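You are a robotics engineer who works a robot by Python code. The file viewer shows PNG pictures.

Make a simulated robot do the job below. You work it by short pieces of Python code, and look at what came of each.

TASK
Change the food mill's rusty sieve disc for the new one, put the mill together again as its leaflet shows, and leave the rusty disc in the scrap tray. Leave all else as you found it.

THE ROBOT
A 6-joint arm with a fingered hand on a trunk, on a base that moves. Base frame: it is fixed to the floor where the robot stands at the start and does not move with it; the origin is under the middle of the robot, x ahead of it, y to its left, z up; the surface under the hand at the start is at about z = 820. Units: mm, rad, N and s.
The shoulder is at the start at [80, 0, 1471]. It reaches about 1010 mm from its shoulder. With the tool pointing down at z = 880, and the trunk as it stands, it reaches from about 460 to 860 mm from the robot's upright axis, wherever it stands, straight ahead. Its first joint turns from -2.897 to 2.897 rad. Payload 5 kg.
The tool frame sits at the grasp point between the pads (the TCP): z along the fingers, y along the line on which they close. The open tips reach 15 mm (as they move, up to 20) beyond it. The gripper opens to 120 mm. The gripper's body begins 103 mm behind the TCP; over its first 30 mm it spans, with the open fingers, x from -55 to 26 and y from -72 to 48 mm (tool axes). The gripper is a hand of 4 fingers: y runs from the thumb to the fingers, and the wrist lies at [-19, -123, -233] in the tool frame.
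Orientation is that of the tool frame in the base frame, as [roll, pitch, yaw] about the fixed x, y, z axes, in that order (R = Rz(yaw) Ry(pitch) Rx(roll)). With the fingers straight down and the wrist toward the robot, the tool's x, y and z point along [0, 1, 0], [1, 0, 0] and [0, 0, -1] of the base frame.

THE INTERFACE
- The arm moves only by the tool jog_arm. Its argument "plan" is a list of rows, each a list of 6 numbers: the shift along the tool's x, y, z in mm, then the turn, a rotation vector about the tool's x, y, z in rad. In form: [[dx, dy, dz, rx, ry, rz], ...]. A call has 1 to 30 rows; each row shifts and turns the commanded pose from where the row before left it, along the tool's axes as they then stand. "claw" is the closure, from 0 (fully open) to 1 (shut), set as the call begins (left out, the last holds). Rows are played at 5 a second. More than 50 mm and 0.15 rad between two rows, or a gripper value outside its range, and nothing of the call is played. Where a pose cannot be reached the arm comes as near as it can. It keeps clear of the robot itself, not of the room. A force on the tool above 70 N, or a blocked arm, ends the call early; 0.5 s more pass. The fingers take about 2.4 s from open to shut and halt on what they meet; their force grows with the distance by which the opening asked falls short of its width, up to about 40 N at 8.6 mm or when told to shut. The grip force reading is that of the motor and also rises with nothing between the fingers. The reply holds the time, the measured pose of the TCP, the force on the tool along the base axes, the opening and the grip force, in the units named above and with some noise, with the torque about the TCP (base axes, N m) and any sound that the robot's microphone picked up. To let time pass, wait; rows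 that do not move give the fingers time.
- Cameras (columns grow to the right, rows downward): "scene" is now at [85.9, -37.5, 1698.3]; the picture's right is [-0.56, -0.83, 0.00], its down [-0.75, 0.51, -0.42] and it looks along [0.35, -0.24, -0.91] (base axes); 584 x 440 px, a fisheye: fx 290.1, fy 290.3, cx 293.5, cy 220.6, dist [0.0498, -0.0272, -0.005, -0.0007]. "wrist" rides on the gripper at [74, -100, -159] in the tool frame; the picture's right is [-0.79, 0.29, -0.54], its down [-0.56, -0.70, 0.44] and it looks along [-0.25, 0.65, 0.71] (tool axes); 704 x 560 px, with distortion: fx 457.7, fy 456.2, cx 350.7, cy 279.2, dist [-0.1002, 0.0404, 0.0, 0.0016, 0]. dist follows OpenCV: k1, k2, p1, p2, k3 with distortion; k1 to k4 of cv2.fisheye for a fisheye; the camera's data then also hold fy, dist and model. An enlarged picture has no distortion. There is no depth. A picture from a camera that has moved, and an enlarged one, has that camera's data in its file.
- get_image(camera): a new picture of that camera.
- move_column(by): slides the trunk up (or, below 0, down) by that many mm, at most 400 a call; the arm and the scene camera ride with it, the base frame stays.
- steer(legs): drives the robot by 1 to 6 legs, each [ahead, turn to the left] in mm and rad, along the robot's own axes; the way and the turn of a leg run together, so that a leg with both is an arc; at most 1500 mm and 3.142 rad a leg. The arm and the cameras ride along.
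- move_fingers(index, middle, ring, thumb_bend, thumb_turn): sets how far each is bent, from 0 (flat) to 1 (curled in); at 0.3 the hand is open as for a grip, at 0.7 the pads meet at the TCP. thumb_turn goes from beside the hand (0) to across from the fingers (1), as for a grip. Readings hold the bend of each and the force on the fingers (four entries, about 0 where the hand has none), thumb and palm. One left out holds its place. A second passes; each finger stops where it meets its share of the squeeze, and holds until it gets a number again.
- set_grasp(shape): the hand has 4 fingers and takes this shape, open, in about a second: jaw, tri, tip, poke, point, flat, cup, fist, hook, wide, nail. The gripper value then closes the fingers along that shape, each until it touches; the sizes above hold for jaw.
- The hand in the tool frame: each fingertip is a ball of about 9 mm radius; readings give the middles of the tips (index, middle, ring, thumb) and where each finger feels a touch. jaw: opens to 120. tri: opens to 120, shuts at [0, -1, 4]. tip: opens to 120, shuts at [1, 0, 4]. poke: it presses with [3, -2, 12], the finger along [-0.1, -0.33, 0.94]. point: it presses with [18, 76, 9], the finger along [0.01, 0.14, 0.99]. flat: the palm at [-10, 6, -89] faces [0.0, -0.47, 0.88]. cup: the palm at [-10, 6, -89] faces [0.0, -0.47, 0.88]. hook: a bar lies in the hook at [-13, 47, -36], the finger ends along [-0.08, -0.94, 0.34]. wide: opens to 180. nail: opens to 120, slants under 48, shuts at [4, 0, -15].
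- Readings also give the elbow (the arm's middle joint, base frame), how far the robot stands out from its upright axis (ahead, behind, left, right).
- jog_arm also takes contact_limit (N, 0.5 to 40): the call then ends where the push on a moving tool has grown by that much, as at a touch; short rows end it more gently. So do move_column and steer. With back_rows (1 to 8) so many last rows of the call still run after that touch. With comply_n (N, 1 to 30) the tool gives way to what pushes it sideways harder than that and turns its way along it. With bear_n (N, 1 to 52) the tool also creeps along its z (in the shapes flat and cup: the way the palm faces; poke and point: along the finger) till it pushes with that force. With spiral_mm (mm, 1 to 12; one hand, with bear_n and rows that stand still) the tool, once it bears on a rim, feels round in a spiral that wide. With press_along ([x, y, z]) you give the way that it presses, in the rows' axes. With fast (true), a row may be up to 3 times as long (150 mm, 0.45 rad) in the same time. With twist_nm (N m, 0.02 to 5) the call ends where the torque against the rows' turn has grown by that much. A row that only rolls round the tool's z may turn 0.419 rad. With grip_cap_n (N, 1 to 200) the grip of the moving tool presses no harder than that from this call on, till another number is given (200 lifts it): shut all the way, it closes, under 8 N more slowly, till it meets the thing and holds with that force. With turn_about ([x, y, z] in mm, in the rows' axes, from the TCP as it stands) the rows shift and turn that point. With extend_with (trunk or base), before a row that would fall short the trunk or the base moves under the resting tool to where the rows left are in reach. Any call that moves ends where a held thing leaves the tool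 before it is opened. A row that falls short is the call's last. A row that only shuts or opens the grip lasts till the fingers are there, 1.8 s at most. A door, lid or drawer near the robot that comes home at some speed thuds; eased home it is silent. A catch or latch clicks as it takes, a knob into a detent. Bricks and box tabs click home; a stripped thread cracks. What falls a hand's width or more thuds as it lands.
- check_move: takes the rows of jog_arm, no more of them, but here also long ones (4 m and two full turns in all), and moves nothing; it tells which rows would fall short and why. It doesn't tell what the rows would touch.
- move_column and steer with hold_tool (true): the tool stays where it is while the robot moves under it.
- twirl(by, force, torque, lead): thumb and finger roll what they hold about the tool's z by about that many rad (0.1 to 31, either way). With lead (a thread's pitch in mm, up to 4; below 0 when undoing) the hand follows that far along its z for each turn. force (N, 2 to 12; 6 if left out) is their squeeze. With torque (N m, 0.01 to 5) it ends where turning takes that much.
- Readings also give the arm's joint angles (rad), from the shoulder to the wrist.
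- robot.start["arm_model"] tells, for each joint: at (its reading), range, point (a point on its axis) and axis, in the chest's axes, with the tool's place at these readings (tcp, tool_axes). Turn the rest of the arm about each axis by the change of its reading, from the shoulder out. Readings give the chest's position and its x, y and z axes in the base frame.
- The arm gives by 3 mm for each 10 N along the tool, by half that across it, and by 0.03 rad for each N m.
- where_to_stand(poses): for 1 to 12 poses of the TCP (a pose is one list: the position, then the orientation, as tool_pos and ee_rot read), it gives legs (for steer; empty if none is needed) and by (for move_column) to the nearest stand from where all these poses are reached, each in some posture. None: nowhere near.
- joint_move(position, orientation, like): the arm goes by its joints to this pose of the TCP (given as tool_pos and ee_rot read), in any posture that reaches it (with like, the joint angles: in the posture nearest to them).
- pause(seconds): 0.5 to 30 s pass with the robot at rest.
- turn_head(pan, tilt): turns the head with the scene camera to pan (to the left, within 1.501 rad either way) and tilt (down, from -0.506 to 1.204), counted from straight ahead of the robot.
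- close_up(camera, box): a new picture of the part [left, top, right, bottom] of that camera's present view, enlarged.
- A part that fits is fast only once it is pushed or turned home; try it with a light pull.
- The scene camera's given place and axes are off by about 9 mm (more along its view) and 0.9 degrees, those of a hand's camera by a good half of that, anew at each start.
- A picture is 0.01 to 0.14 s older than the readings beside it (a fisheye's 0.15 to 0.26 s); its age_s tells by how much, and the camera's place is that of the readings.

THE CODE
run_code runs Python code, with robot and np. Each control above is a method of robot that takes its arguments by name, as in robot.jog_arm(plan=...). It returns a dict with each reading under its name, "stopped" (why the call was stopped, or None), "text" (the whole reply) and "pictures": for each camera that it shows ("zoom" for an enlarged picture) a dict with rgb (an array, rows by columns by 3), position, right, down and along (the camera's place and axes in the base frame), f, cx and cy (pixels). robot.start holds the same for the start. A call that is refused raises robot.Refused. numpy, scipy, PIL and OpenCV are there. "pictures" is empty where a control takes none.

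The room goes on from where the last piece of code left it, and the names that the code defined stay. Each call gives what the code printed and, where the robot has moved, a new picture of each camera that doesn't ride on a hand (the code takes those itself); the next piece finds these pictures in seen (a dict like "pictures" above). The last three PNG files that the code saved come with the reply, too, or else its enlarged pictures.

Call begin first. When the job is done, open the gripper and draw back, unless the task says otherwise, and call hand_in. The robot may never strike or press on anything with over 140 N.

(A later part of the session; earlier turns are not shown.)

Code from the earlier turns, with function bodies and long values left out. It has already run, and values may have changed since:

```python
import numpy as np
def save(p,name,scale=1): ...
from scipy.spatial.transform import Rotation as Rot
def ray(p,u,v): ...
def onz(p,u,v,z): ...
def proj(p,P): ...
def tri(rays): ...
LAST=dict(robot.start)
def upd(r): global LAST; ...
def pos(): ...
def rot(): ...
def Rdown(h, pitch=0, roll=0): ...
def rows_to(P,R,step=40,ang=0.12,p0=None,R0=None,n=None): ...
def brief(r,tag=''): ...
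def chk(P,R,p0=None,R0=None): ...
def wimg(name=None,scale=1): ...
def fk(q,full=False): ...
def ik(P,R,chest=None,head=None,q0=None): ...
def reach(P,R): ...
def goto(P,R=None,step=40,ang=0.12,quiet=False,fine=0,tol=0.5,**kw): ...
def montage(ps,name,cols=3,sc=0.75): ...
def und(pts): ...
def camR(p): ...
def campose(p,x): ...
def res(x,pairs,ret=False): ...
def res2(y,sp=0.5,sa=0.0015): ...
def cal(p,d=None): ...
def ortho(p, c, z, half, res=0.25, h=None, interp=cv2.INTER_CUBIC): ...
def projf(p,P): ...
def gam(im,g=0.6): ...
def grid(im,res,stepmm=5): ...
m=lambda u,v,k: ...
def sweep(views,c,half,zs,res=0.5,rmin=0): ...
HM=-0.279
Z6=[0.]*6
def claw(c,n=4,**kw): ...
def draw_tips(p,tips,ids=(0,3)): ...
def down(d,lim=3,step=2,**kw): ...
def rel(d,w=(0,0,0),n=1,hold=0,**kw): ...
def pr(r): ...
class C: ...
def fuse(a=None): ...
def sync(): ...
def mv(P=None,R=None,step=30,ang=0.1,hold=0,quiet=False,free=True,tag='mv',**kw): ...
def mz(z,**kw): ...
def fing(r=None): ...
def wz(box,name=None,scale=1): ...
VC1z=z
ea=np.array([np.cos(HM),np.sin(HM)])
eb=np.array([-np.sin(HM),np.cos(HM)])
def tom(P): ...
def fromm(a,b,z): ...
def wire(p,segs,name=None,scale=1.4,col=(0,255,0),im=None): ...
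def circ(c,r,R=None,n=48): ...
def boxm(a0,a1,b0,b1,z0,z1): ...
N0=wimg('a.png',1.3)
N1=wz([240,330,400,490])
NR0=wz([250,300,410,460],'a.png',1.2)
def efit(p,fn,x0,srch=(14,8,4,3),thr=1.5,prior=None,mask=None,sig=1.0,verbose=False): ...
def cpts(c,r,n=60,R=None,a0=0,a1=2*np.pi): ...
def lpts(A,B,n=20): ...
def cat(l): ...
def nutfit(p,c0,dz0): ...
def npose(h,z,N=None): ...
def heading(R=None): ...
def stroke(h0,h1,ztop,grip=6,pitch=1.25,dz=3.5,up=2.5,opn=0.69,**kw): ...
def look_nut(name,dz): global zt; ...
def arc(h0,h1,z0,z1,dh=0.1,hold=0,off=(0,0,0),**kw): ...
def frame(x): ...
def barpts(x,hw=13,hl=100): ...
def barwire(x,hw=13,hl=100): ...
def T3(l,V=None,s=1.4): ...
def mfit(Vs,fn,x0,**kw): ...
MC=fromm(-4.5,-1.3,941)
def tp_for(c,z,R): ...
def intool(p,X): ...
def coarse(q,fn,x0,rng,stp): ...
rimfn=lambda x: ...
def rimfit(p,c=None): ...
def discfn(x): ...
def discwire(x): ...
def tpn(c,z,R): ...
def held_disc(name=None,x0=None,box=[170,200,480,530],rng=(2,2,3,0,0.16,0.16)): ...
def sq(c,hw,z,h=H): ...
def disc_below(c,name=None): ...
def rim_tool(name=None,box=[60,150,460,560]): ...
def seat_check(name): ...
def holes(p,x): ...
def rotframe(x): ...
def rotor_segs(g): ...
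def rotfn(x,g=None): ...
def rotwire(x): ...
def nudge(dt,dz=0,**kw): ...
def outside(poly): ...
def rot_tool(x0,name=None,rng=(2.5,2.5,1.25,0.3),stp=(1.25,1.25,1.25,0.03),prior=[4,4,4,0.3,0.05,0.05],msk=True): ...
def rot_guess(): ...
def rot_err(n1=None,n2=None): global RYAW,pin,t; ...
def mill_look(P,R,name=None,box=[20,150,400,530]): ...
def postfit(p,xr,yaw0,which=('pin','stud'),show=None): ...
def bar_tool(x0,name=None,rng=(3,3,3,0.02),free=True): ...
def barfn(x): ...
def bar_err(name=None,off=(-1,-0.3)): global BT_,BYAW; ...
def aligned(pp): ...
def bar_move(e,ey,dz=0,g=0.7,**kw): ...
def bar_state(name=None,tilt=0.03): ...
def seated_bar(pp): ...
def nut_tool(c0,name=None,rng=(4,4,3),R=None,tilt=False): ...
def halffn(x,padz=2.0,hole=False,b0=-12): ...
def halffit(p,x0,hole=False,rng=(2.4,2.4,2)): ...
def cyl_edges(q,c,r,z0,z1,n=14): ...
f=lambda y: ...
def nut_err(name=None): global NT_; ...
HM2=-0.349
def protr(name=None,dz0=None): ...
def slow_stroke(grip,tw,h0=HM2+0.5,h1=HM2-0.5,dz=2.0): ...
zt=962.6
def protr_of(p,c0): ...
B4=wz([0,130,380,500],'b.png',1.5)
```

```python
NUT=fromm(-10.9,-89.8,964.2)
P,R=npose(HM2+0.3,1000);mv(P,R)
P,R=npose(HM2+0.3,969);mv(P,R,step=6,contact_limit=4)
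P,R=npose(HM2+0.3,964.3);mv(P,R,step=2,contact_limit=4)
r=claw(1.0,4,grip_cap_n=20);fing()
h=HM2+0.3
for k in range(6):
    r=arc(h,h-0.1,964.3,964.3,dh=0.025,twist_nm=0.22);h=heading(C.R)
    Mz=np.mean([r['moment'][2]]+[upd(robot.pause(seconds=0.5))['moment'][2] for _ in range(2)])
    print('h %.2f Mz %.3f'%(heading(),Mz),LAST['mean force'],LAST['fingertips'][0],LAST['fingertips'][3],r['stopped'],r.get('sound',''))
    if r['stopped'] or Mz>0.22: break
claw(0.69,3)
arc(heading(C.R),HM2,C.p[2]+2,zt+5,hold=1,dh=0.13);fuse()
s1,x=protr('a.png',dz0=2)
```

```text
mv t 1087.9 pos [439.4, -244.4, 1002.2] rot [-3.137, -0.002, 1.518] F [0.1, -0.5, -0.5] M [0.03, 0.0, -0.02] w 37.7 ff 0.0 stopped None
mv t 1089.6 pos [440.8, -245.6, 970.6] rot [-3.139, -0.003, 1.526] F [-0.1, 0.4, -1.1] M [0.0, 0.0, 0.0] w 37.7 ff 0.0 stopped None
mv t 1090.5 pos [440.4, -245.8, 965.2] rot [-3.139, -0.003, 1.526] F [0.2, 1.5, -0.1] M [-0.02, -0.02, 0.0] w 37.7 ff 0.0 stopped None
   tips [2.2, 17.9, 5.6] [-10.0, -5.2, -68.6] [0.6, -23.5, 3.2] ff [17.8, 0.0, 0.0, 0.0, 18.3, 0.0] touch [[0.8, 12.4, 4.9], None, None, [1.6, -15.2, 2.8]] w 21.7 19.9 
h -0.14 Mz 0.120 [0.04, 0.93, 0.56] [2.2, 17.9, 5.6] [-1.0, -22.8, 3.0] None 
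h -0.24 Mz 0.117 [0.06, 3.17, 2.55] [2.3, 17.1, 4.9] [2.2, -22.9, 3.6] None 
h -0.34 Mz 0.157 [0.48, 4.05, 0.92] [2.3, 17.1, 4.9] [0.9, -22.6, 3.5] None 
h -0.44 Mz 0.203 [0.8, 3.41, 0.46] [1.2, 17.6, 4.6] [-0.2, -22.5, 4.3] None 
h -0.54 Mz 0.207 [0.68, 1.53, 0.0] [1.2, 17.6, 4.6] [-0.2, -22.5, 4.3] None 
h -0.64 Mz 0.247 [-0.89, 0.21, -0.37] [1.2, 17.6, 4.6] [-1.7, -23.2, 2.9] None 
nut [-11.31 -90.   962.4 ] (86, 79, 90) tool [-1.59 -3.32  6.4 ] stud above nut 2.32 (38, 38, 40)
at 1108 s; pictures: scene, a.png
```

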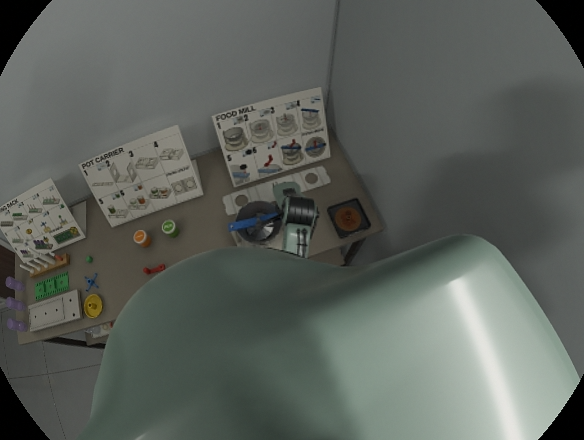

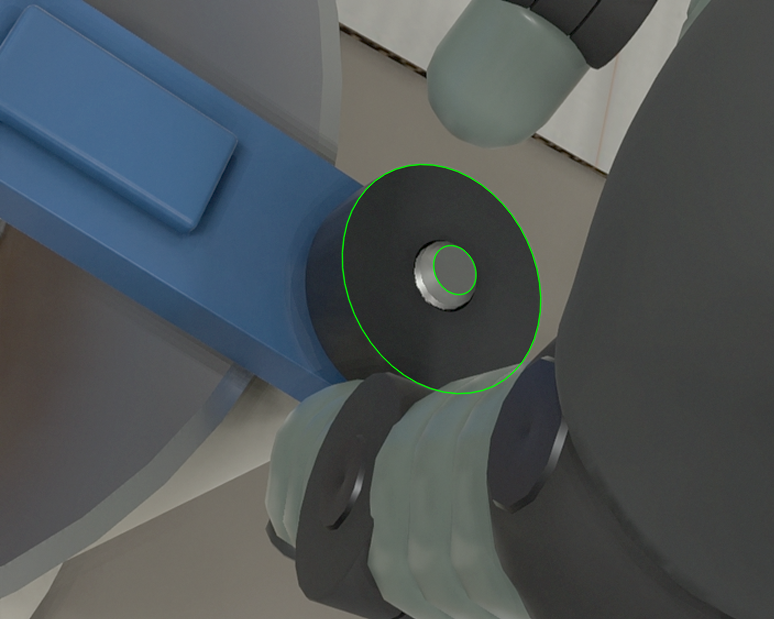

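```python
mz(1005,step=8)
SQ=[]
for P,R in ((fromm(-25,-45,1000),Rdown(HM)),(fromm(-40,-5,1000),Rdown(-1.5))):
    mv(P,R,hold=1)
    p=wimg();uv=projf(cal(p),np.r_[MC[:2],968])[0];z=wz([uv[0]-55,uv[1]-55,uv[0]+55,uv[1]+55]);z2=wz([20,150,420,550]);SQ.append((z,z2))
ims=[grid(gam(ortho(cal(z),MC,972,14,res=0.04,h=HM),0.7),0.04,2) for z,_ in SQ]
montage(ims,'a.png',cols=2,sc=1);montage([gam(z['rgb'],0.7) for z,_ in SQ],'b.png',cols=2,sc=1)
def rotor_yaw(p,y0,c0=None):
    q=cal(p);c0=MC if c0 is None else c0
    x=coarse(q,rotfn,np.r_[c0[:2],915.5,np.radians(y0),0,0],(3,3,1.5,0.15),(1,1,1.5,0.02));x,j=efit(q,rotfn,x,srch=(5,3,3),prior=[3,3,3,0.1,0.01,0.01]);print(tom(x[:3]),np.degrees(x[3:]),j);return x
for _,z2 in SQ: rotor_yaw(z2,127)
print('first');rotor_yaw(VC1z,135,fromm(1,0,0));rotor_yaw(N0,135,fromm(0,0,0))
```

```text
mv t 1109.2 pos [440.7, -245.6, 1004.5] rot [3.137, 0.006, 1.221] F [0.3, -0.4, -0.7] M [0.01, -0.02, -0.01] w 36.3 ff 0.1 stopped None
mv t 1110.2 pos [436.4, -197.5, 998.9] rot [-3.137, 0.002, 1.291] F [-0.3, 0.6, -0.6] M [-0.01, 0.0, -0.05] w 36.3 ff 0.1 stopped None
mv t 1113.4 pos [435.2, -154.5, 1000.7] rot [3.139, -0.002, 0.069] F [0.5, -0.6, -0.4] M [0.01, 0.02, 0.02] w 36.3 ff 0.0 stopped None
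[ -3.49  -2.74 915.73] [127.31  -0.4   -0.29] (157, 133, 198)
[ -5.18  -2.83 914.38] [127.28  -1.07   0.1 ] (157, 126, 198)
first
[  0.93  -0.57 915.06] [134.67  -0.36  -0.26] (145, 109, 198)
[  0.75  -0.02 914.79] [136.19  -0.1   -0.33] (149, 130, 198)
at 1113 s; pictures: scene, a.png, b.png
```

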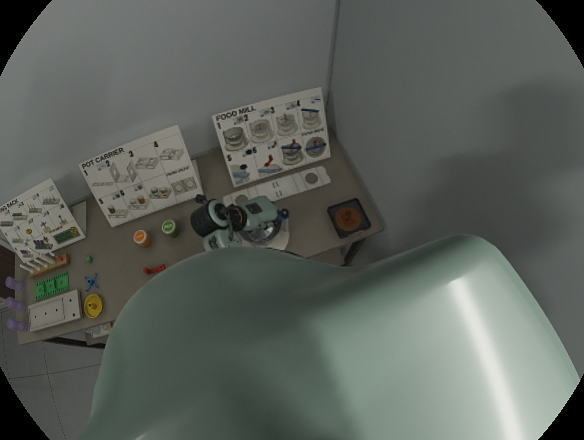

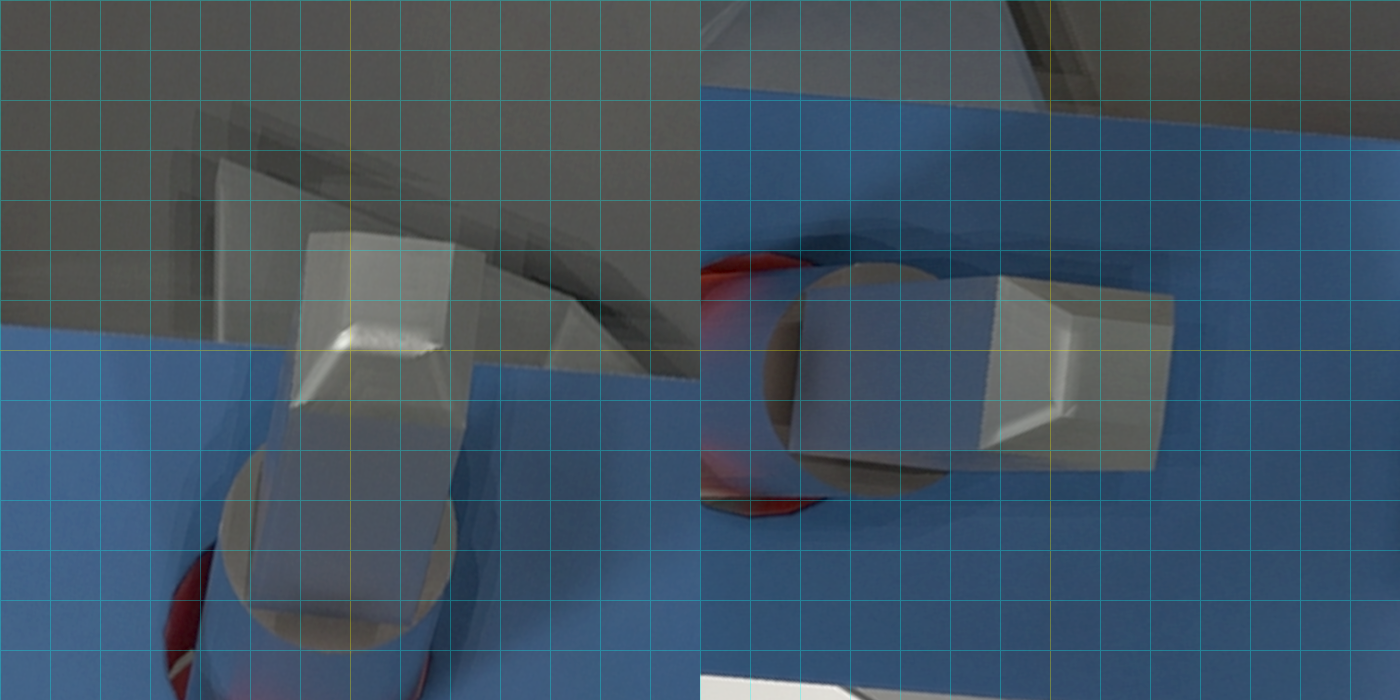

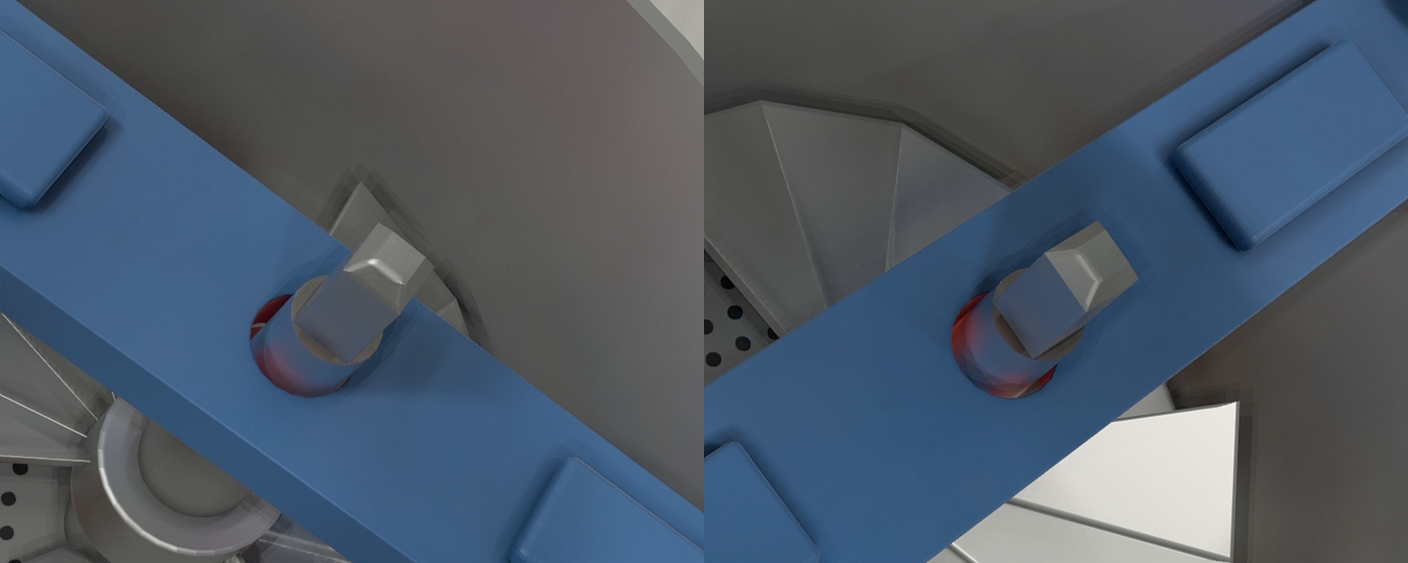

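```python
YS=-0.392;HCR=YS-np.pi/2
for z in (955,975,990,1000): reach(np.r_[MC[:2],z],Rdown(HCR))
mz(1012)
mv(fromm(-20,150,1015),Rdown(-0.8),step=30)
mv(fromm(-35,360,900),Rdown(HM),step=30,hold=1)
KC=wz([130,250,370,490],'a.png',1.3)
CP=np.array([10.5,4.0,8.0,-6.0,68,58,7.0,21.5,-11.0]) # hub hw, hole hw, arm hw, arm top z, arm end, knob x, knob top r, knob top z, bottom z (rel hub top)
def crk_segs(g):
    h,k,w,za,L,kx,kr,kz,zb=g
    S=[]
    for s in (h,k):
        c=[(s,s),(s,-s),(-s,-s),(-s,s),(s,s)];S+=[((*c[i],0),(*c[i+1],0),10 if s==h else 6) for i in range(4)]
    S+=[((h+3,-w,za),(kx-10,-w,za),14),((h+12,w,za),(kx-14,w,za),8),((h+3,-w,zb),(L,-w,zb),18),((L,-w,za),(L,-w+5,za),4),((-h,-h,zb),(h,-h,zb),8),((h,-h,zb),(h,-h,0),5)]
    return S
def crkfn(x,g=None):
    g=CP if g is None else g
    c,R=rotframe(x);l=[lpts(np.array(a)+(np.array(b)-a)*0.12,np.array(a)+(np.array(b)-a)*0.88,n) for a,b,n in crk_segs(g)]+[cpts([g[5],0,g[7]],g[6],30)]
    P,T=cat(l);return R.apply(P)+c,R.apply(T)
def crkwire(x,g=None):
    g=CP if g is None else g
    c,R=rotframe(x);return [R.apply(np.array([a,b],float))+c for a,b,n in crk_segs(g)]+[circ(c+R.apply([g[5],0,g[7]]),g[6],R)]
def crkfn_(x): return crkfn(x)
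q=cal(KC)
# crank frame: x along arm; the camera sees the side that faces the thumb
x0=np.r_[fromm(-11,390,830.5),HM+np.pi/2,0,0]
print(rotframe(x0)[1].apply([0,-1,0]),'must point toward the robot')
```

```text
[ 470.32 -162.21  955.  ] err 0.0 [ 0.1   0.11  0.    1.69 -0.66 -1.93  1.66] elbow [ 161.09   -7.66 1148.51]
[ 470.32 -162.21  975.  ] err 0.0 [ 0.1   0.11  0.    1.74 -0.68 -1.97  1.63] elbow [ 163.9    -7.94 1149.1 ]
[ 470.32 -162.21  990.  ] err 0.0 [ 0.1   0.12  0.    1.78 -0.69 -2.01  1.6 ] elbow [ 166.71   -8.22 1149.71]
[ 470.32 -162.21 1000.  ] err 4.5 [ 0.1   0.12  0.    1.81 -0.7  -2.01  1.58] elbow [ 164.3    -8.03 1149.19]
mv t 1114.1 pos [435.4, -155.8, 1012.2] rot [3.139, 0.0, 0.071] F [0.2, -0.5, -0.2] M [0.0, 0.0, -0.02] w 36.3 ff 0.0 stopped None
mv t 1116.1 pos [498.4, -10.7, 1017.5] rot [3.138, 0.003, 0.769] F [0.8, 0.6, -0.4] M [0.03, -0.01, -0.01] w 36.3 ff 0.0 stopped None
mv t 1118.2 pos [543.7, 192.6, 899.0] rot [-3.135, -0.002, 1.289] F [0.4, 0.1, 0.3] M [0.02, -0.01, -0.04] w 36.3 ff 0.0 stopped None
[ 0.96 -0.28  0.  ] must point toward the robot
at 1118 s; pictures: scene, a.png
```

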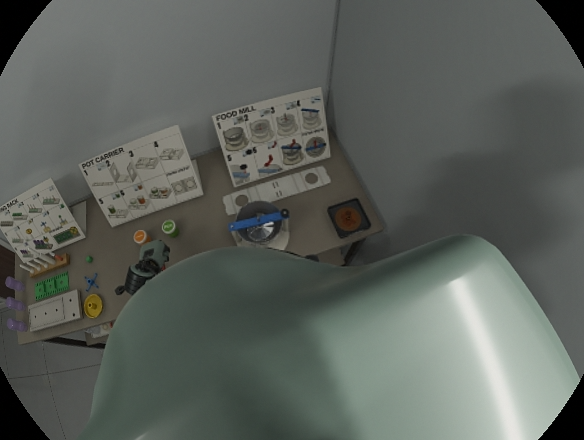

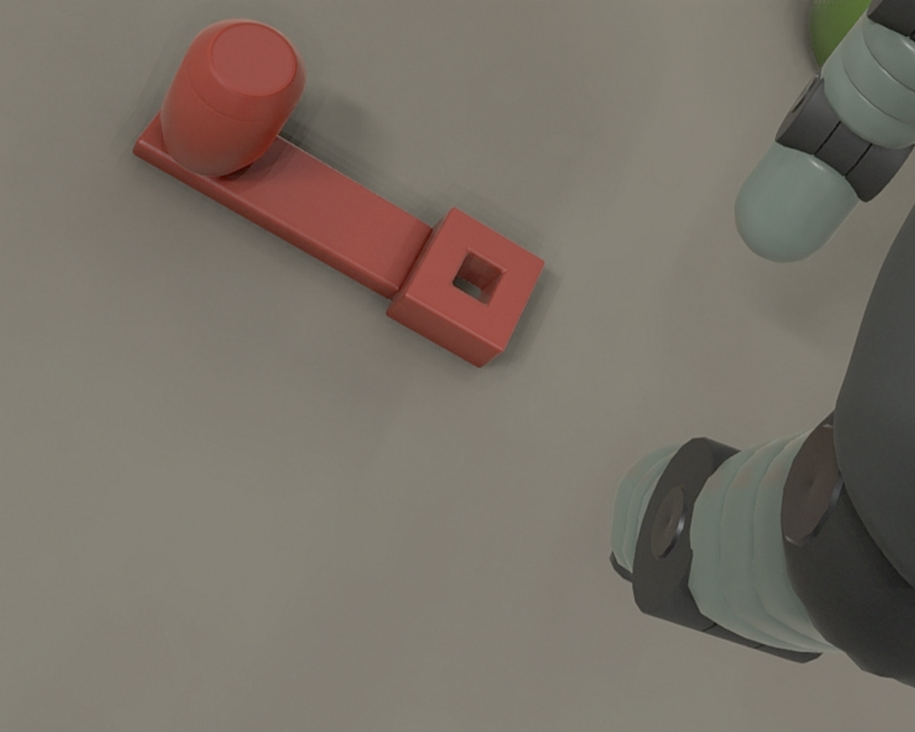

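```python
def crk_segs(g):
    h,k,w,za,L,kx,kr,kz,zb=g
    S=[]
    for s in (h,k):
        c=[(s,s),(s,-s),(-s,-s),(-s,s),(s,s)];S+=[((*c[i],0),(*c[i+1],0),10 if s==h else 6) for i in range(4)]
    S+=[((h+3,w,za),(kx-10,w,za),14),((h+3,-w,za),(kx-14,-w,za),12),((h+3,w,zb),(L,w,zb),18),((L,w,za),(L,w-6,za),6),((-h,h,zb),(h,h,zb),8),((h,h,zb),(h,h,0),5)]
    return S
q=cal(KC)
x=coarse(q,crkfn,x0,(3,3,2,0.06),(0.75,0.75,2,0.015));x,i=efit(q,crkfn,x,srch=(8,5,3),prior=[4,4,1,0.1,0.002,0.002],thr=0.8);print(tom(x[:3]),np.degrees(x[3:]),i)
y,j=efit(q,lambda y:crkfn(np.r_[y[:4],0,0],y[4:]),np.r_[x[:4],CP],srch=(10,6,4,3),prior=[3,3,0.3,0.1]+[1,1,1,2,3,3,1,3,2],thr=0.8);print(tom(y[:3]),y[3],y[4:],j)
wire(q,crkwire(np.r_[y[:4],0,0],y[4:]),'a.png',1.6)
q2=cal(VC1z);x2=coarse(q2,lambda x:crkfn(x,y[4:]),np.r_[fromm(1.5,0.3,972),HM,0,0],(2,2,2,0.04),(0.67,0.67,1,0.01));x2,i=efit(q2,lambda x:crkfn(x,y[4:]),x2,srch=(6,4,3),prior=[4,4,3,0.1,0.05,0.05],thr=0.8);print(tom(x2[:3]),np.degrees(x2[3:]),i)
wire(q2,crkwire(x2,y[4:]),'b.png',1.6)
```

```text
[-13.34 391.08 835.1 ] [74.54  0.02 -0.02] (141, 105, 157)
[-13.33 391.12 835.1 ] 1.3087505954492733 [ 10.63   4.02   7.63  -5.86  68.01  54.98   6.85  25.86 -11.03] (156, 145, 157)
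[  3.49   1.85 974.03] [-16.17   1.31   3.05] (153, 129, 157)
at 1118 s; pictures: a.png, b.png
```

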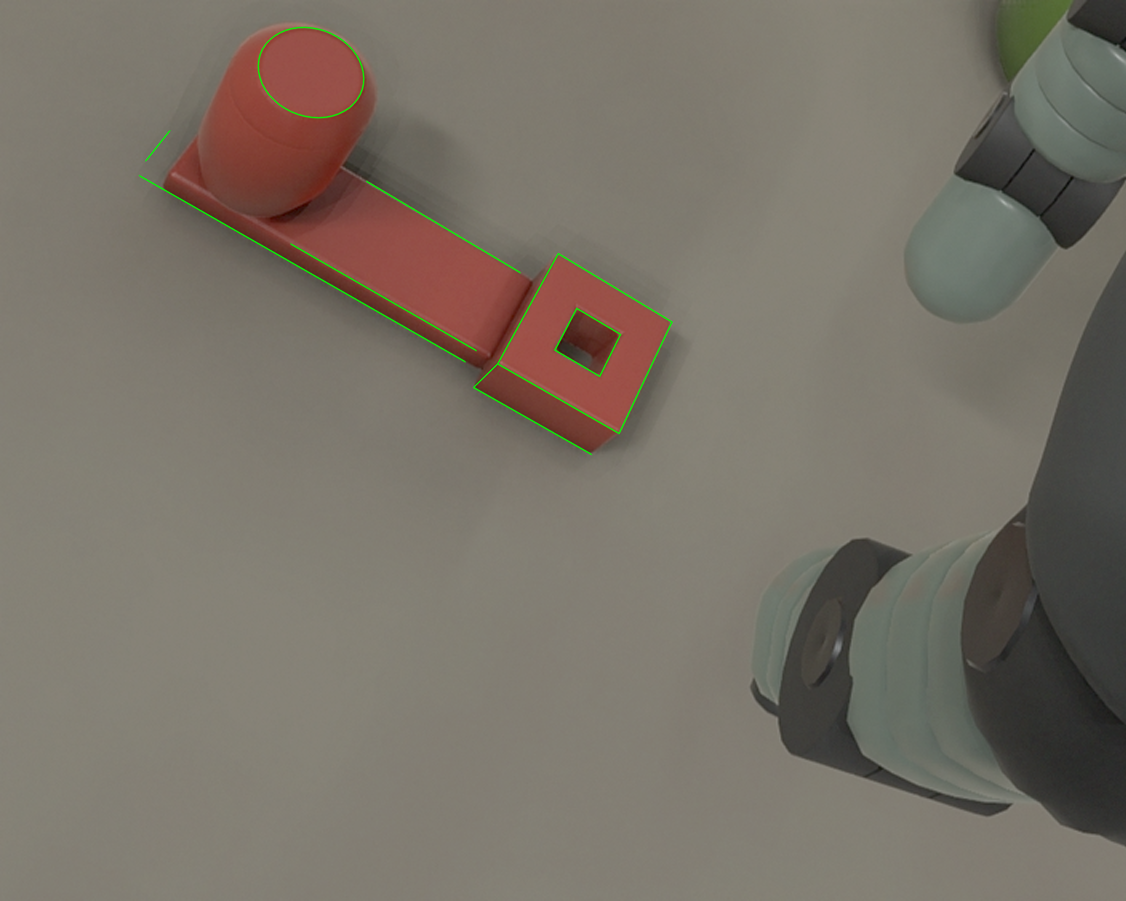

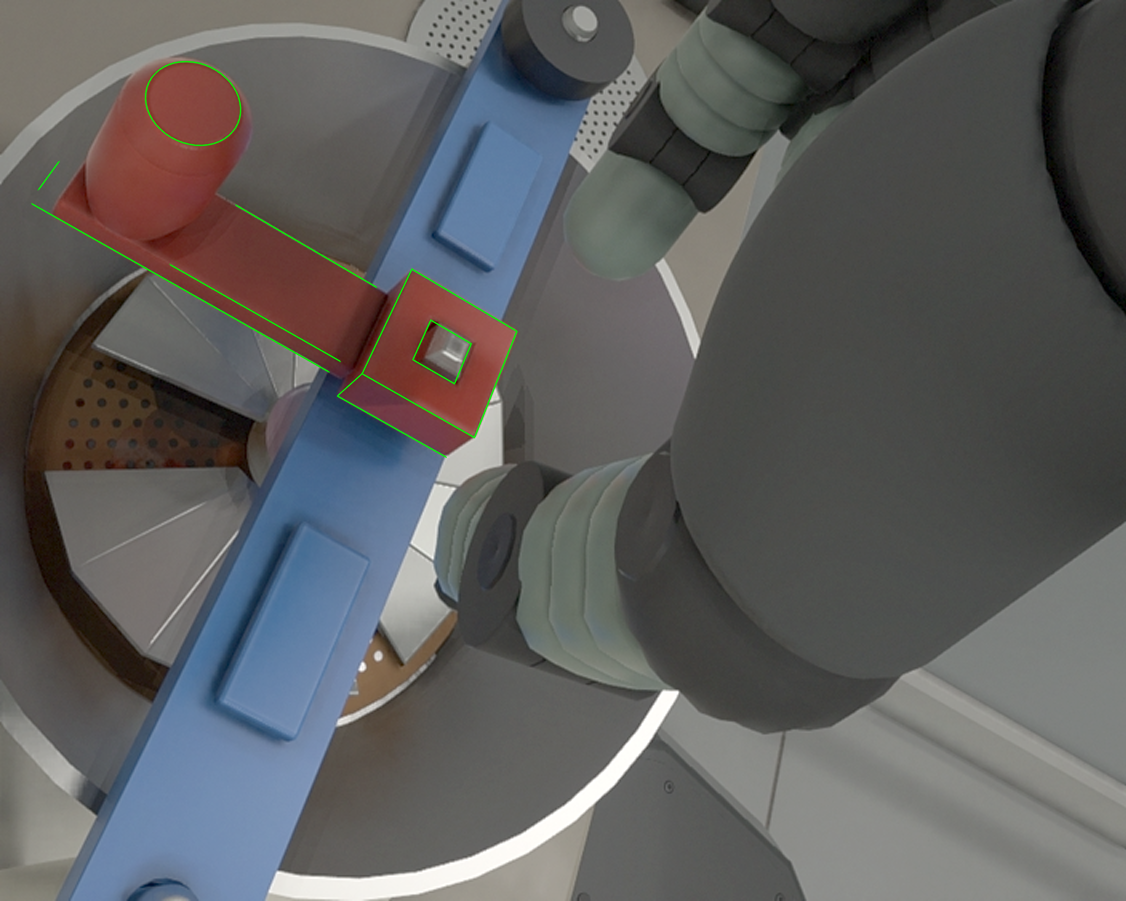

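```python
q=cal(KC);o=np.array(q['position']);k=(o[2]-830.3)/(o[2]-y[2]);c=o+(y[:3]-o)*k;g=y[4:]*k;g[4]=64.5
y,j=efit(q,lambda y:crkfn(np.r_[y[:4],0,0],y[4:]),np.r_[c,y[3],g],srch=(10,6,4,3),prior=[3,3,0.01,0.1]+[1,1,1,2,3,3,1,3,2],thr=0.8);print(tom(y[:3]),y[3],y[4:],j)
CP=y[4:].copy();CRX=np.r_[y[:4],0,0]
upd(robot.set_grasp(shape='nail'));claw(0.72,5);fing()
RK=Rdown(CRX[3]-np.pi/2);PN=np.array([3.5,-1.0,0])
mv(tpn(CRX,880,RK),RK)
mv(tpn(CRX,845,RK),RK,step=8,contact_limit=3,hold=1)
KPOLY=None
def crk_tool(x0,name=None,rng=(3,3,3,0.03),free=False,mask=None):
    p=wz([200,220,440,460]);q=cal(p)
    x=coarse(q,crkfn,x0,rng,(0.75,0.75,1.5,0.015,0.025,0.025)[:len(rng)]);x,i=efit(q,crkfn,x,srch=(6,4,3),prior=[4,4,3,0.1]+([0.1,0.1] if free else [0.002,0.002]),thr=0.8,mask=mask)
    c,R=rotframe(x);t=intool(p,c);ax=R.apply([1,0,0]);ay=R.apply([0,1,0])
    print('crank',tom(c),'yaw %.3f droop %.1f roll %.1f'%(np.arctan2(ax[1],ax[0]),np.degrees(-ax[2]),np.degrees(ay[2])),i,'tool',t)
    if name: wire(q,crkwire(x),name,1.3)
    return p,x,t
p,x,t=crk_tool(CRX,'a.png')
nudge((t[:2]-PN[:2])*0.8,-(t[2]+8),step=4,contact_limit=3);p,x,t=crk_tool(x)
for k in range(4):
    e=t[:2]-PN[:2]
    if abs(e[0])<1.2 and abs(e[1])<1.3: break
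    nudge(e*0.6);p,x,t=crk_tool(x)
r=mz(808,step=1,contact_limit=2.5,free=False);fing();p,x,t=crk_tool(x,'b.png')
```

```text
[-10.74 390.28 830.3 ] 1.308520814788372 [ 10.86   4.1    7.78  -5.99  65.86  56.11   7.    26.4  -11.25] (156, 143, 157)
   tips [2.6, 25.8, -15.1] [-12.3, -4.5, -55.4] [3.6, -26.7, -16.3] ff [0.0, 0.0, 0.0, 0.0, 0.0, 0.0] touch None w 34.1 0.0 
mv t 1122.9 pos [574.1, 213.0, 879.5] rot [-3.137, -0.003, 1.303] F [0.0, 0.6, -0.3] M [0.0, -0.02, 0.0] w 34.1 ff 0.0 stopped None
mv t 1124.8 pos [572.1, 211.8, 845.6] rot [3.14, -0.003, 1.311] F [0.3, 1.1, -0.2] M [-0.02, 0.04, 0.01] w 34.1 ff 0.0 stopped None
crank [-11.73 390.19 830.84] yaw 1.312 droop -0.0 roll -0.0 (149, 140, 157) tool [ 3.91 -2.02 14.77]
crank [-11.97 390.49 829.04] yaw 1.313 droop 0.0 roll -0.0 (146, 138, 157) tool [ 0.73 -2.33 -5.83]
crank [-11.34 390.44 829.63] yaw 1.310 droop -0.0 roll 0.0 (149, 142, 157) tool [ 3.65 -1.77 -6.32]
mv t 1129.9 pos [571.4, 213.5, 814.2] rot [3.14, -0.003, 1.311] F [0.5, 0.1, 2.1] M [-0.03, -0.05, -0.02] w 33.7 ff 0.0 stopped stopped in row 12: the force on the tool changed by as much as was asked; the commanded pose now lies on the row's line, as far along as the tool got
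   tips [2.6, 25.8, -15.1] [-12.3, -4.5, -55.4] [3.6, -26.7, -16.3] ff [2.1, 0.0, 0.0, 0.0, 0.1, 0.0] touch [[7.9, 21.0, -6.2], None, None, None] w 33.7 0.0 
crank [-11.02 391.11 830.03] yaw 1.312 droop 0.0 roll -0.1 (155, 145, 157) tool [  3.45  -0.14 -15.82]
at 1130 s; pictures: scene, a.png, b.png
```

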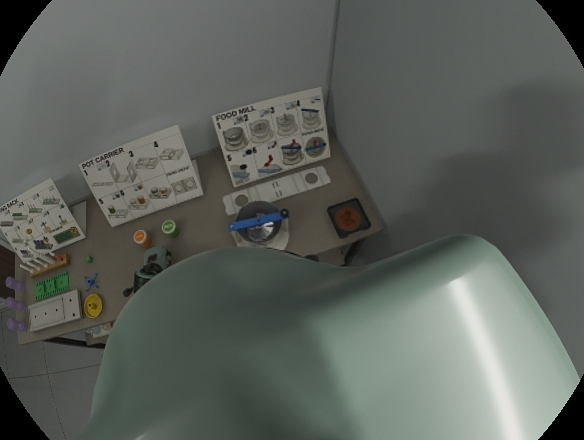

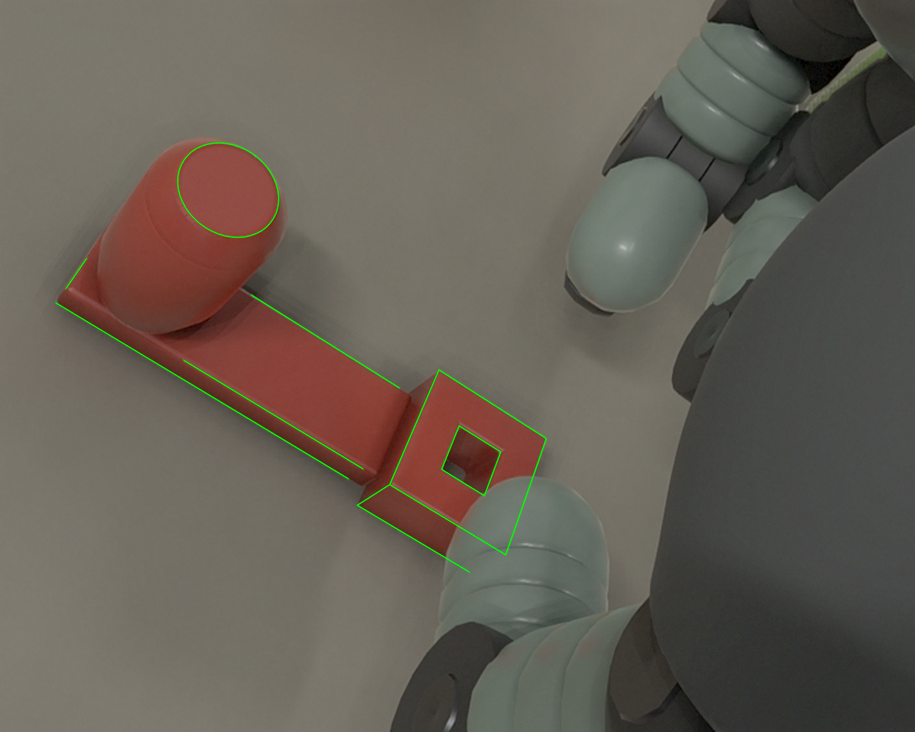

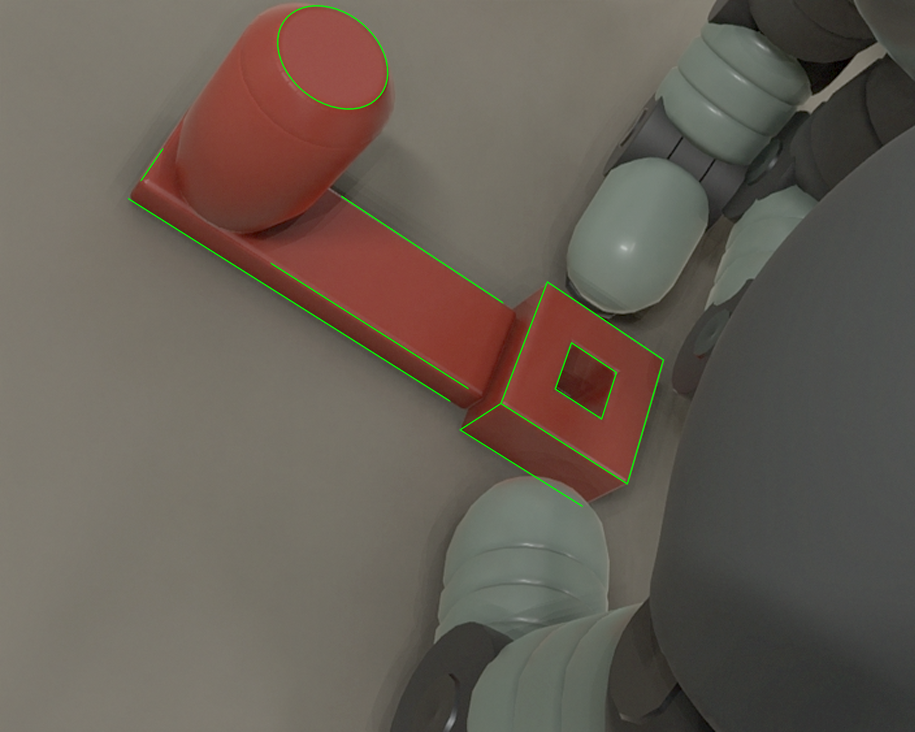

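```python
r=upd(robot.jog_arm(plan=[Z6]*6,claw=1.0,grip_cap_n=14,bear_n=3));brief(r);fing();print(r.get('mean force'))
p,x,t=crk_tool(x,rng=(3,3,1.5,0.06),free=True)
C.p[2]=pos()[2]
r=mz(C.p[2]+15,step=4,free=False,hold=2);fing()
def crk_guess(): return np.r_[pos()+rot().apply(t),heading()+KY,KT]
KY=x[3]-heading();KT=np.zeros(2)
p,x,t=crk_tool(crk_guess(),'a.png',rng=(1.5,1.5,1.5,0.045,0.075,0.05),free=True)
upd(robot.pause(seconds=5));fing()
p,x,t=crk_tool(x,'b.png',rng=(1.5,1.5,1.5,0.03,0.05,0.025),free=True)
```

```text
t 1132.4 pos [571.5, 213.1, 813.7] rot [3.14, -0.003, 1.311] F [0.5, -1.6, 3.0] M [-0.01, 0.01, 0.01] w 17.2 ff 14.2 stopped None
   tips [5.0, 16.4, -14.2] [-11.5, -2.3, -68.6] [2.8, -19.7, -17.2] ff [12.5, 0.0, 0.1, 0.0, 12.2, 0.1] touch [[3.5, 9.8, -10.6], None, None, [2.6, -12.1, -15.4]] w 17.2 14.2 
[0.25, -0.53, 3.05]
crank [-12.85 390.16 830.96] yaw 1.328 droop -0.1 roll 0.9 (144, 134, 157) tool [  2.89  -2.18 -17.25]
mv t 1134.0 pos [570.1, 213.1, 826.9] rot [-3.142, -0.003, 1.311] F [0.2, 0.4, 0.6] M [0.0, 0.01, -0.01] w 16.6 ff 13.7 stopped None
   tips [5.0, 16.4, -14.2] [-11.5, -2.3, -68.6] [2.8, -19.7, -17.2] ff [11.3, 0.0, 0.1, 0.0, 11.4, 0.1] touch [[2.9, 10.3, -12.2], None, None, [1.9, -11.9, -15.2]] w 16.6 13.7 
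crank [-13.59 391.47 844.16] yaw 1.334 droop 0.4 roll 2.0 (146, 127, 157) tool [  4.57  -1.56 -17.24]
   tips [4.6, 16.5, -14.8] [-11.5, -2.3, -68.6] [4.0, -20.7, -16.7] ff [11.4, 0.0, 0.0, 0.0, 11.4, 0.1] touch [[3.2, 9.1, -11.1], None, None, [2.9, -13.0, -15.0]] w 16.2 13.5 
crank [-13.7  391.61 843.91] yaw 1.275 droop 1.2 roll 0.9 (143, 123, 157) tool [  4.74  -1.58 -17.1 ]
at 1139 s; pictures: scene, a.png, b.png
```

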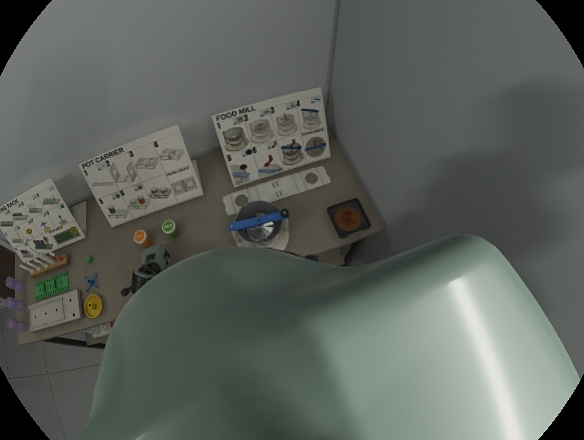

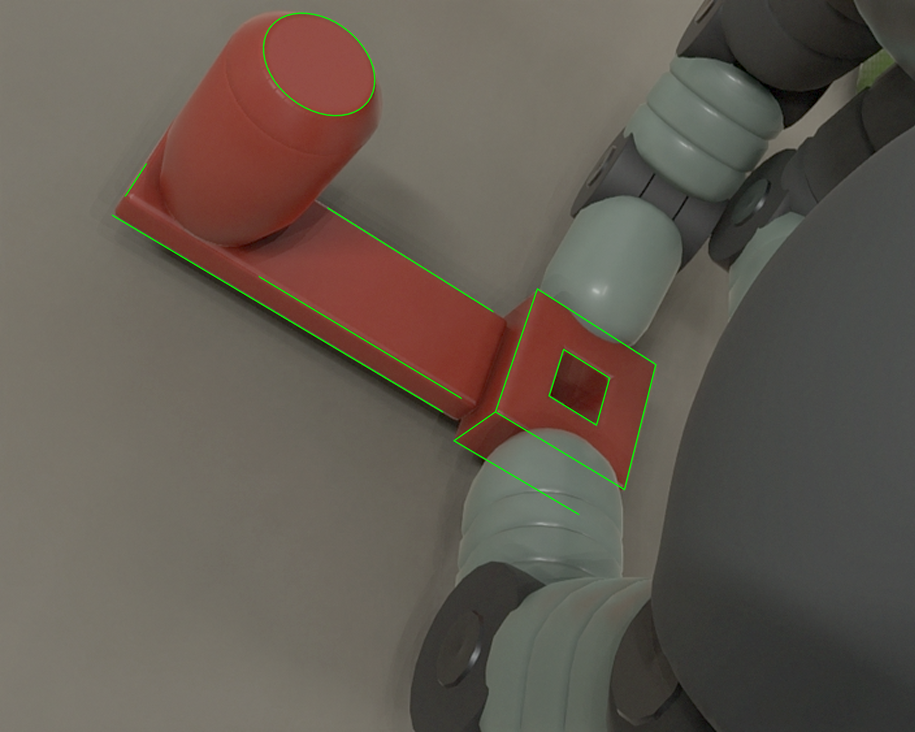

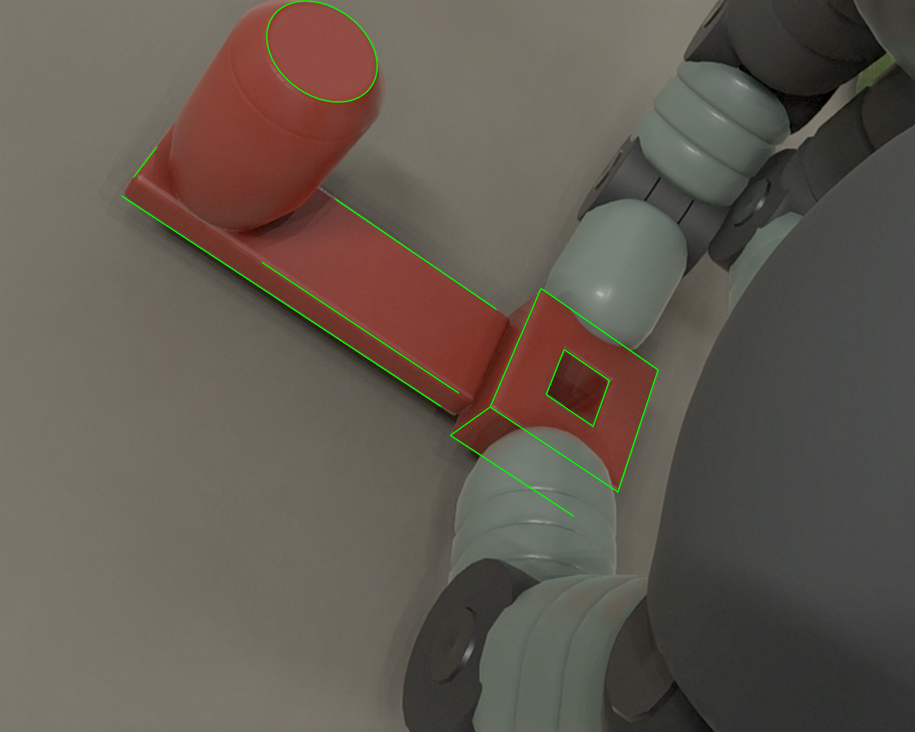

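```python
rs=[]
for (z,z2),(u,v) in zip(SQ,((387.7,330.5),(376.7,372.5))):
    xr,i=rimfit(z2);P=np.r_[MC[:2]-eb*(u-349.5)*0.04+ea*(349.5-v)*0.04,972];o=np.array(cal(z)['position']);d=(P-o)/np.linalg.norm(P-o)
    rs.append((o-xr,d));print(tom(xr),i)
SO,e_=tri(rs);print('square shoulder - rim',SO,e_)
KY=x[3]-heading()
mz(985,step=15)
mv(fromm(-10,170,985),Rdown(-1.1),step=20,ang=0.08)
RK=Rdown(YS-KY);print('heading',YS-KY)
Pk=np.r_[MC[:2]+SO[:2],985]-RK.apply([t[0],t[1],0]);reach(Pk,RK)
mv(Pk,RK,step=15,ang=0.08,hold=1);fing()
def crk_err(name=None):
    global t,KY,KT
    p,x,t=crk_tool(crk_guess(),None,rng=(1.5,1.5,1.5,0.06,0.025,0.025),free=True);KY=x[3]-heading();KT=x[4:6].copy()
    pr_=wz([60,170,520,560]);xr,i=rimfit(pr_);c,R=rotframe(x);hb=c+R.apply([0,0,-11.25]);sh=xr+SO+[0,0,2]
    e=sh-hb;print('   rim',tom(xr),i,'shaft top - hole bottom',e,'yaw err %.1f'%np.degrees(YS-x[3]),'hub top above rim %.1f'%(c[2]-xr[2]))
    if name:
        im=wire(cal(pr_),[circ(xr,76.7),sq(sh[:2],3.5,sh[2]-2,YS)],scale=1.7,col=(255,255,0));wire(cal(pr_),crkwire(x),name,1.7,im=im)
    return e,YS-x[3]
KT=np.zeros(2)
e,ey=crk_err('a.png')
```

```text
[ -3.51  -1.78 941.98] (164, 156, 200)
[ -5.18  -2.28 940.68] (165, 150, 200)
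square shoulder - rim [-0.47 -0.94 29.93] [0.032043256978078, 0.032043256978082864]
mv t 1141.7 pos [570.1, 212.5, 983.9] rot [-3.142, -0.003, 1.311] F [-0.1, 0.2, -1.1] M [0.0, 0.02, 0.01] w 16.1 ff 13.8 stopped None
mv t 1144.2 pos [511.5, 3.7, 984.1] rot [-3.137, -0.004, 0.468] F [-1.5, 0.3, -0.7] M [-0.02, -0.02, -0.01] w 16.1 ff 14.0 stopped None
heading -1.9268028291561357
[ 464.86 -162.98  985.  ] err 0.0 [ 0.1   0.09  0.    1.79 -0.69 -1.98  1.58] elbow [ 156.08   -7.53 1148.68]
mv t 1147.1 pos [464.1, -162.1, 984.3] rot [-3.14, 0.001, -0.355] F [0.3, 0.2, -1.0] M [0.04, 0.04, -0.01] w 15.8 ff 14.1 stopped None
   tips [4.6, 16.5, -14.8] [-11.5, -2.3, -68.6] [2.5, -20.5, -16.6] ff [11.2, 0.0, 0.0, 0.0, 11.2, 0.0] touch [[2.1, 9.1, -12.6], None, None, [2.7, -12.4, -15.4]] w 15.8 14.1 
crank [ -4.59  -1.84 999.36] yaw -0.367 droop 2.0 roll 2.1 (146, 94, 157) tool [  5.8   -1.53 -15.06]
   rim [ -5.22  -2.97 941.12] (130, 116, 200) shaft top - hole bottom [ -1.17  -2.37 -15.07] yaw err -1.4 hub top above rim 58.2
at 1147 s; pictures: scene, a.png
```

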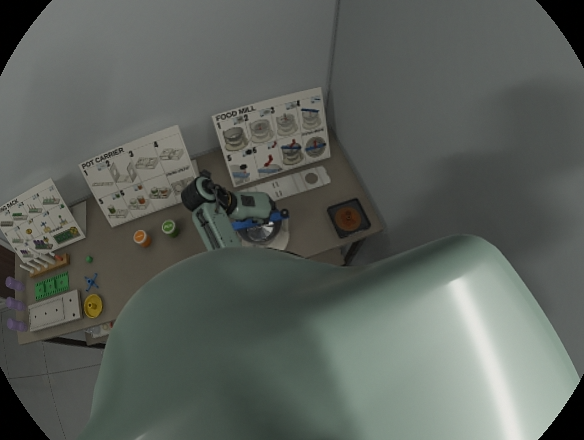

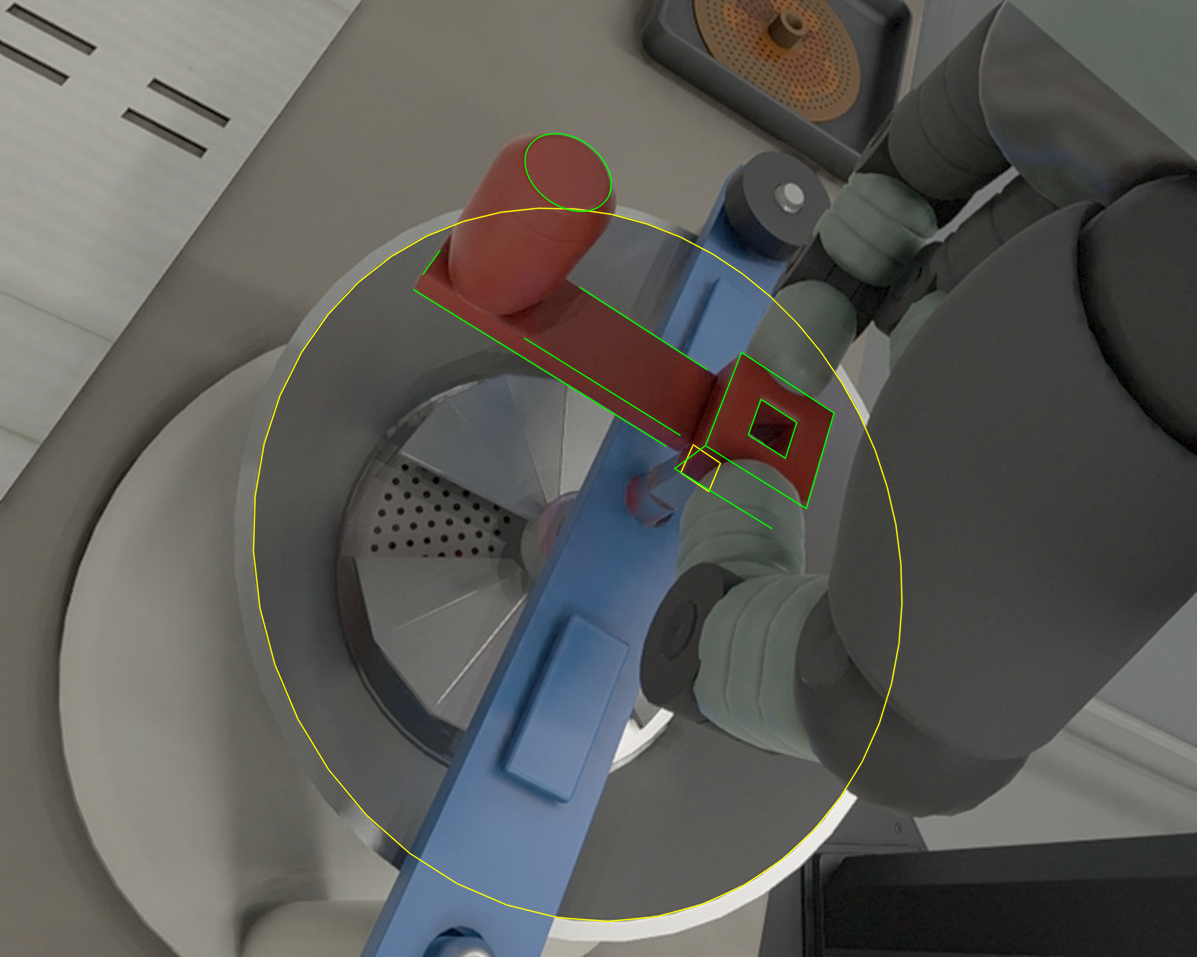

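```python
def crk_err(name=None,zt_=-16.8):
    global t,KY,KT
    p=wz([200,220,440,460]);q=cal(p);t=np.array([t[0],t[1],zt_]);x0=crk_guess();z0=x0[2]
    f=lambda y:crkfn(np.r_[y[0],y[1],z0,y[2:]])
    y=coarse(q,f,np.r_[x0[:2],x0[3:]],(2.1,2.1,0.06,0.025,0.025),(0.7,0.7,0.015,0.025,0.025));y,i=efit(q,f,y,srch=(6,4,3),prior=[4,4,0.1,0.1,0.1],thr=0.8)
    x=np.r_[y[0],y[1],z0,y[2:]];c,R=rotframe(x);t=intool(p,c);KY=x[3]-heading();KT=x[4:6].copy();ax=R.apply([1,0,0]);ay=R.apply([0,1,0])
    pr_=wz([60,170,520,560]);xr,j=rimfit(pr_);hb=c+R.apply([0,0,-11.25]);sh=xr+SO+[0,0,2];e=sh-hb
    print('crank tool',t,'droop %.1f roll %.1f'%(np.degrees(-ax[2]),np.degrees(ay[2])),i,'rim',tom(xr),'| shaft-hole',e,'yaw err %.1f'%np.degrees(YS-x[3]),'hub top above rim %.1f'%(c[2]-xr[2]))
    if name:
        im=wire(cal(pr_),[circ(xr,76.7),sq(sh[:2],3.5,sh[2]-2,YS)],scale=1.7,col=(255,255,0));wire(cal(pr_),crkwire(x),name,1.7,im=im)
    return e,YS-x[3]
t=np.array([4.7,-1.6,-16.8]);e,ey=crk_err()
mv(C.p+[e[0]*0.8,e[1]*0.8,e[2]+4],Rot.from_euler('z',ey*0.5)*C.R,step=3,contact_limit=3,hold=1,free=False);e,ey=crk_err()
for k in range(6):
    if np.linalg.norm(e[:2])<0.9: break
    mv(C.p+[e[0]*0.5,e[1]*0.5,0],free=False,quiet=True,hold=1);e,ey=crk_err()
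r=mz(C.p[2]+e[2]-5,step=0.8,contact_limit=2.5,free=False)
r=upd(robot.pause(seconds=0.5));print(r['mean force']);fing()
e,ey=crk_err('a.png')
```

```text
crank tool [  6.58  -2.86 -16.8 ] droop 0.9 roll 1.3 (130, 79, 157) rim [ -5.22  -2.97 941.15] | shaft-hole [ -2.49  -3.12 -16.77] yaw err -1.9 hub top above rim 60.0
mv t 1148.6 pos [462.9, -164.7, 969.3] rot [3.141, -0.005, -0.372] F [0.0, -0.2, -0.7] M [0.02, 0.03, -0.03] w 16.2 ff 14.0 stopped None
crank tool [  3.55  -2.76 -16.82] droop 2.1 roll 1.4 (145, 111, 157) rim [ -6.37  -1.93 941.29] | shaft-hole [ 1.02 -0.26 -1.67] yaw err -1.3 hub top above rim 44.8
crank tool [  3.99  -2.38 -16.8 ] droop 1.6 roll 1.7 (143, 99, 157) rim [ -6.31  -2.93 941.87] | shaft-hole [ 0.13  0.34 -2.57] yaw err -1.5 hub top above rim 45.7
mv t 1151.5 pos [463.4, -164.9, 965.2] rot [3.141, -0.005, -0.372] F [0.0, -0.1, -0.5] M [0.01, -0.01, 0.06] w 16.5 ff 14.1 stopped stopped in row 9: the force on the tool changed by as much as was asked; the commanded pose now lies on the row's line, as far along as the tool got
[0.48, 1.62, 0.07]
   tips [5.6, 16.9, -14.6] [-11.5, -2.3, -68.6] [2.5, -20.5, -16.6] ff [11.0, 0.1, 0.0, 0.0, 13.0, 0.0] touch [[2.0, 9.4, -11.9], None, None, [2.9, -13.2, -14.4]] w 16.5 14.1 
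crank tool [  4.59  -4.45 -16.8 ] droop 1.1 roll 0.9 (134, 82, 157) rim [ -6.18  -1.73 941.15] | shaft-hole [-0.86 -0.76  2.31] yaw err -1.6 hub top above rim 40.9
at 1152 s; pictures: scene, a.png
```

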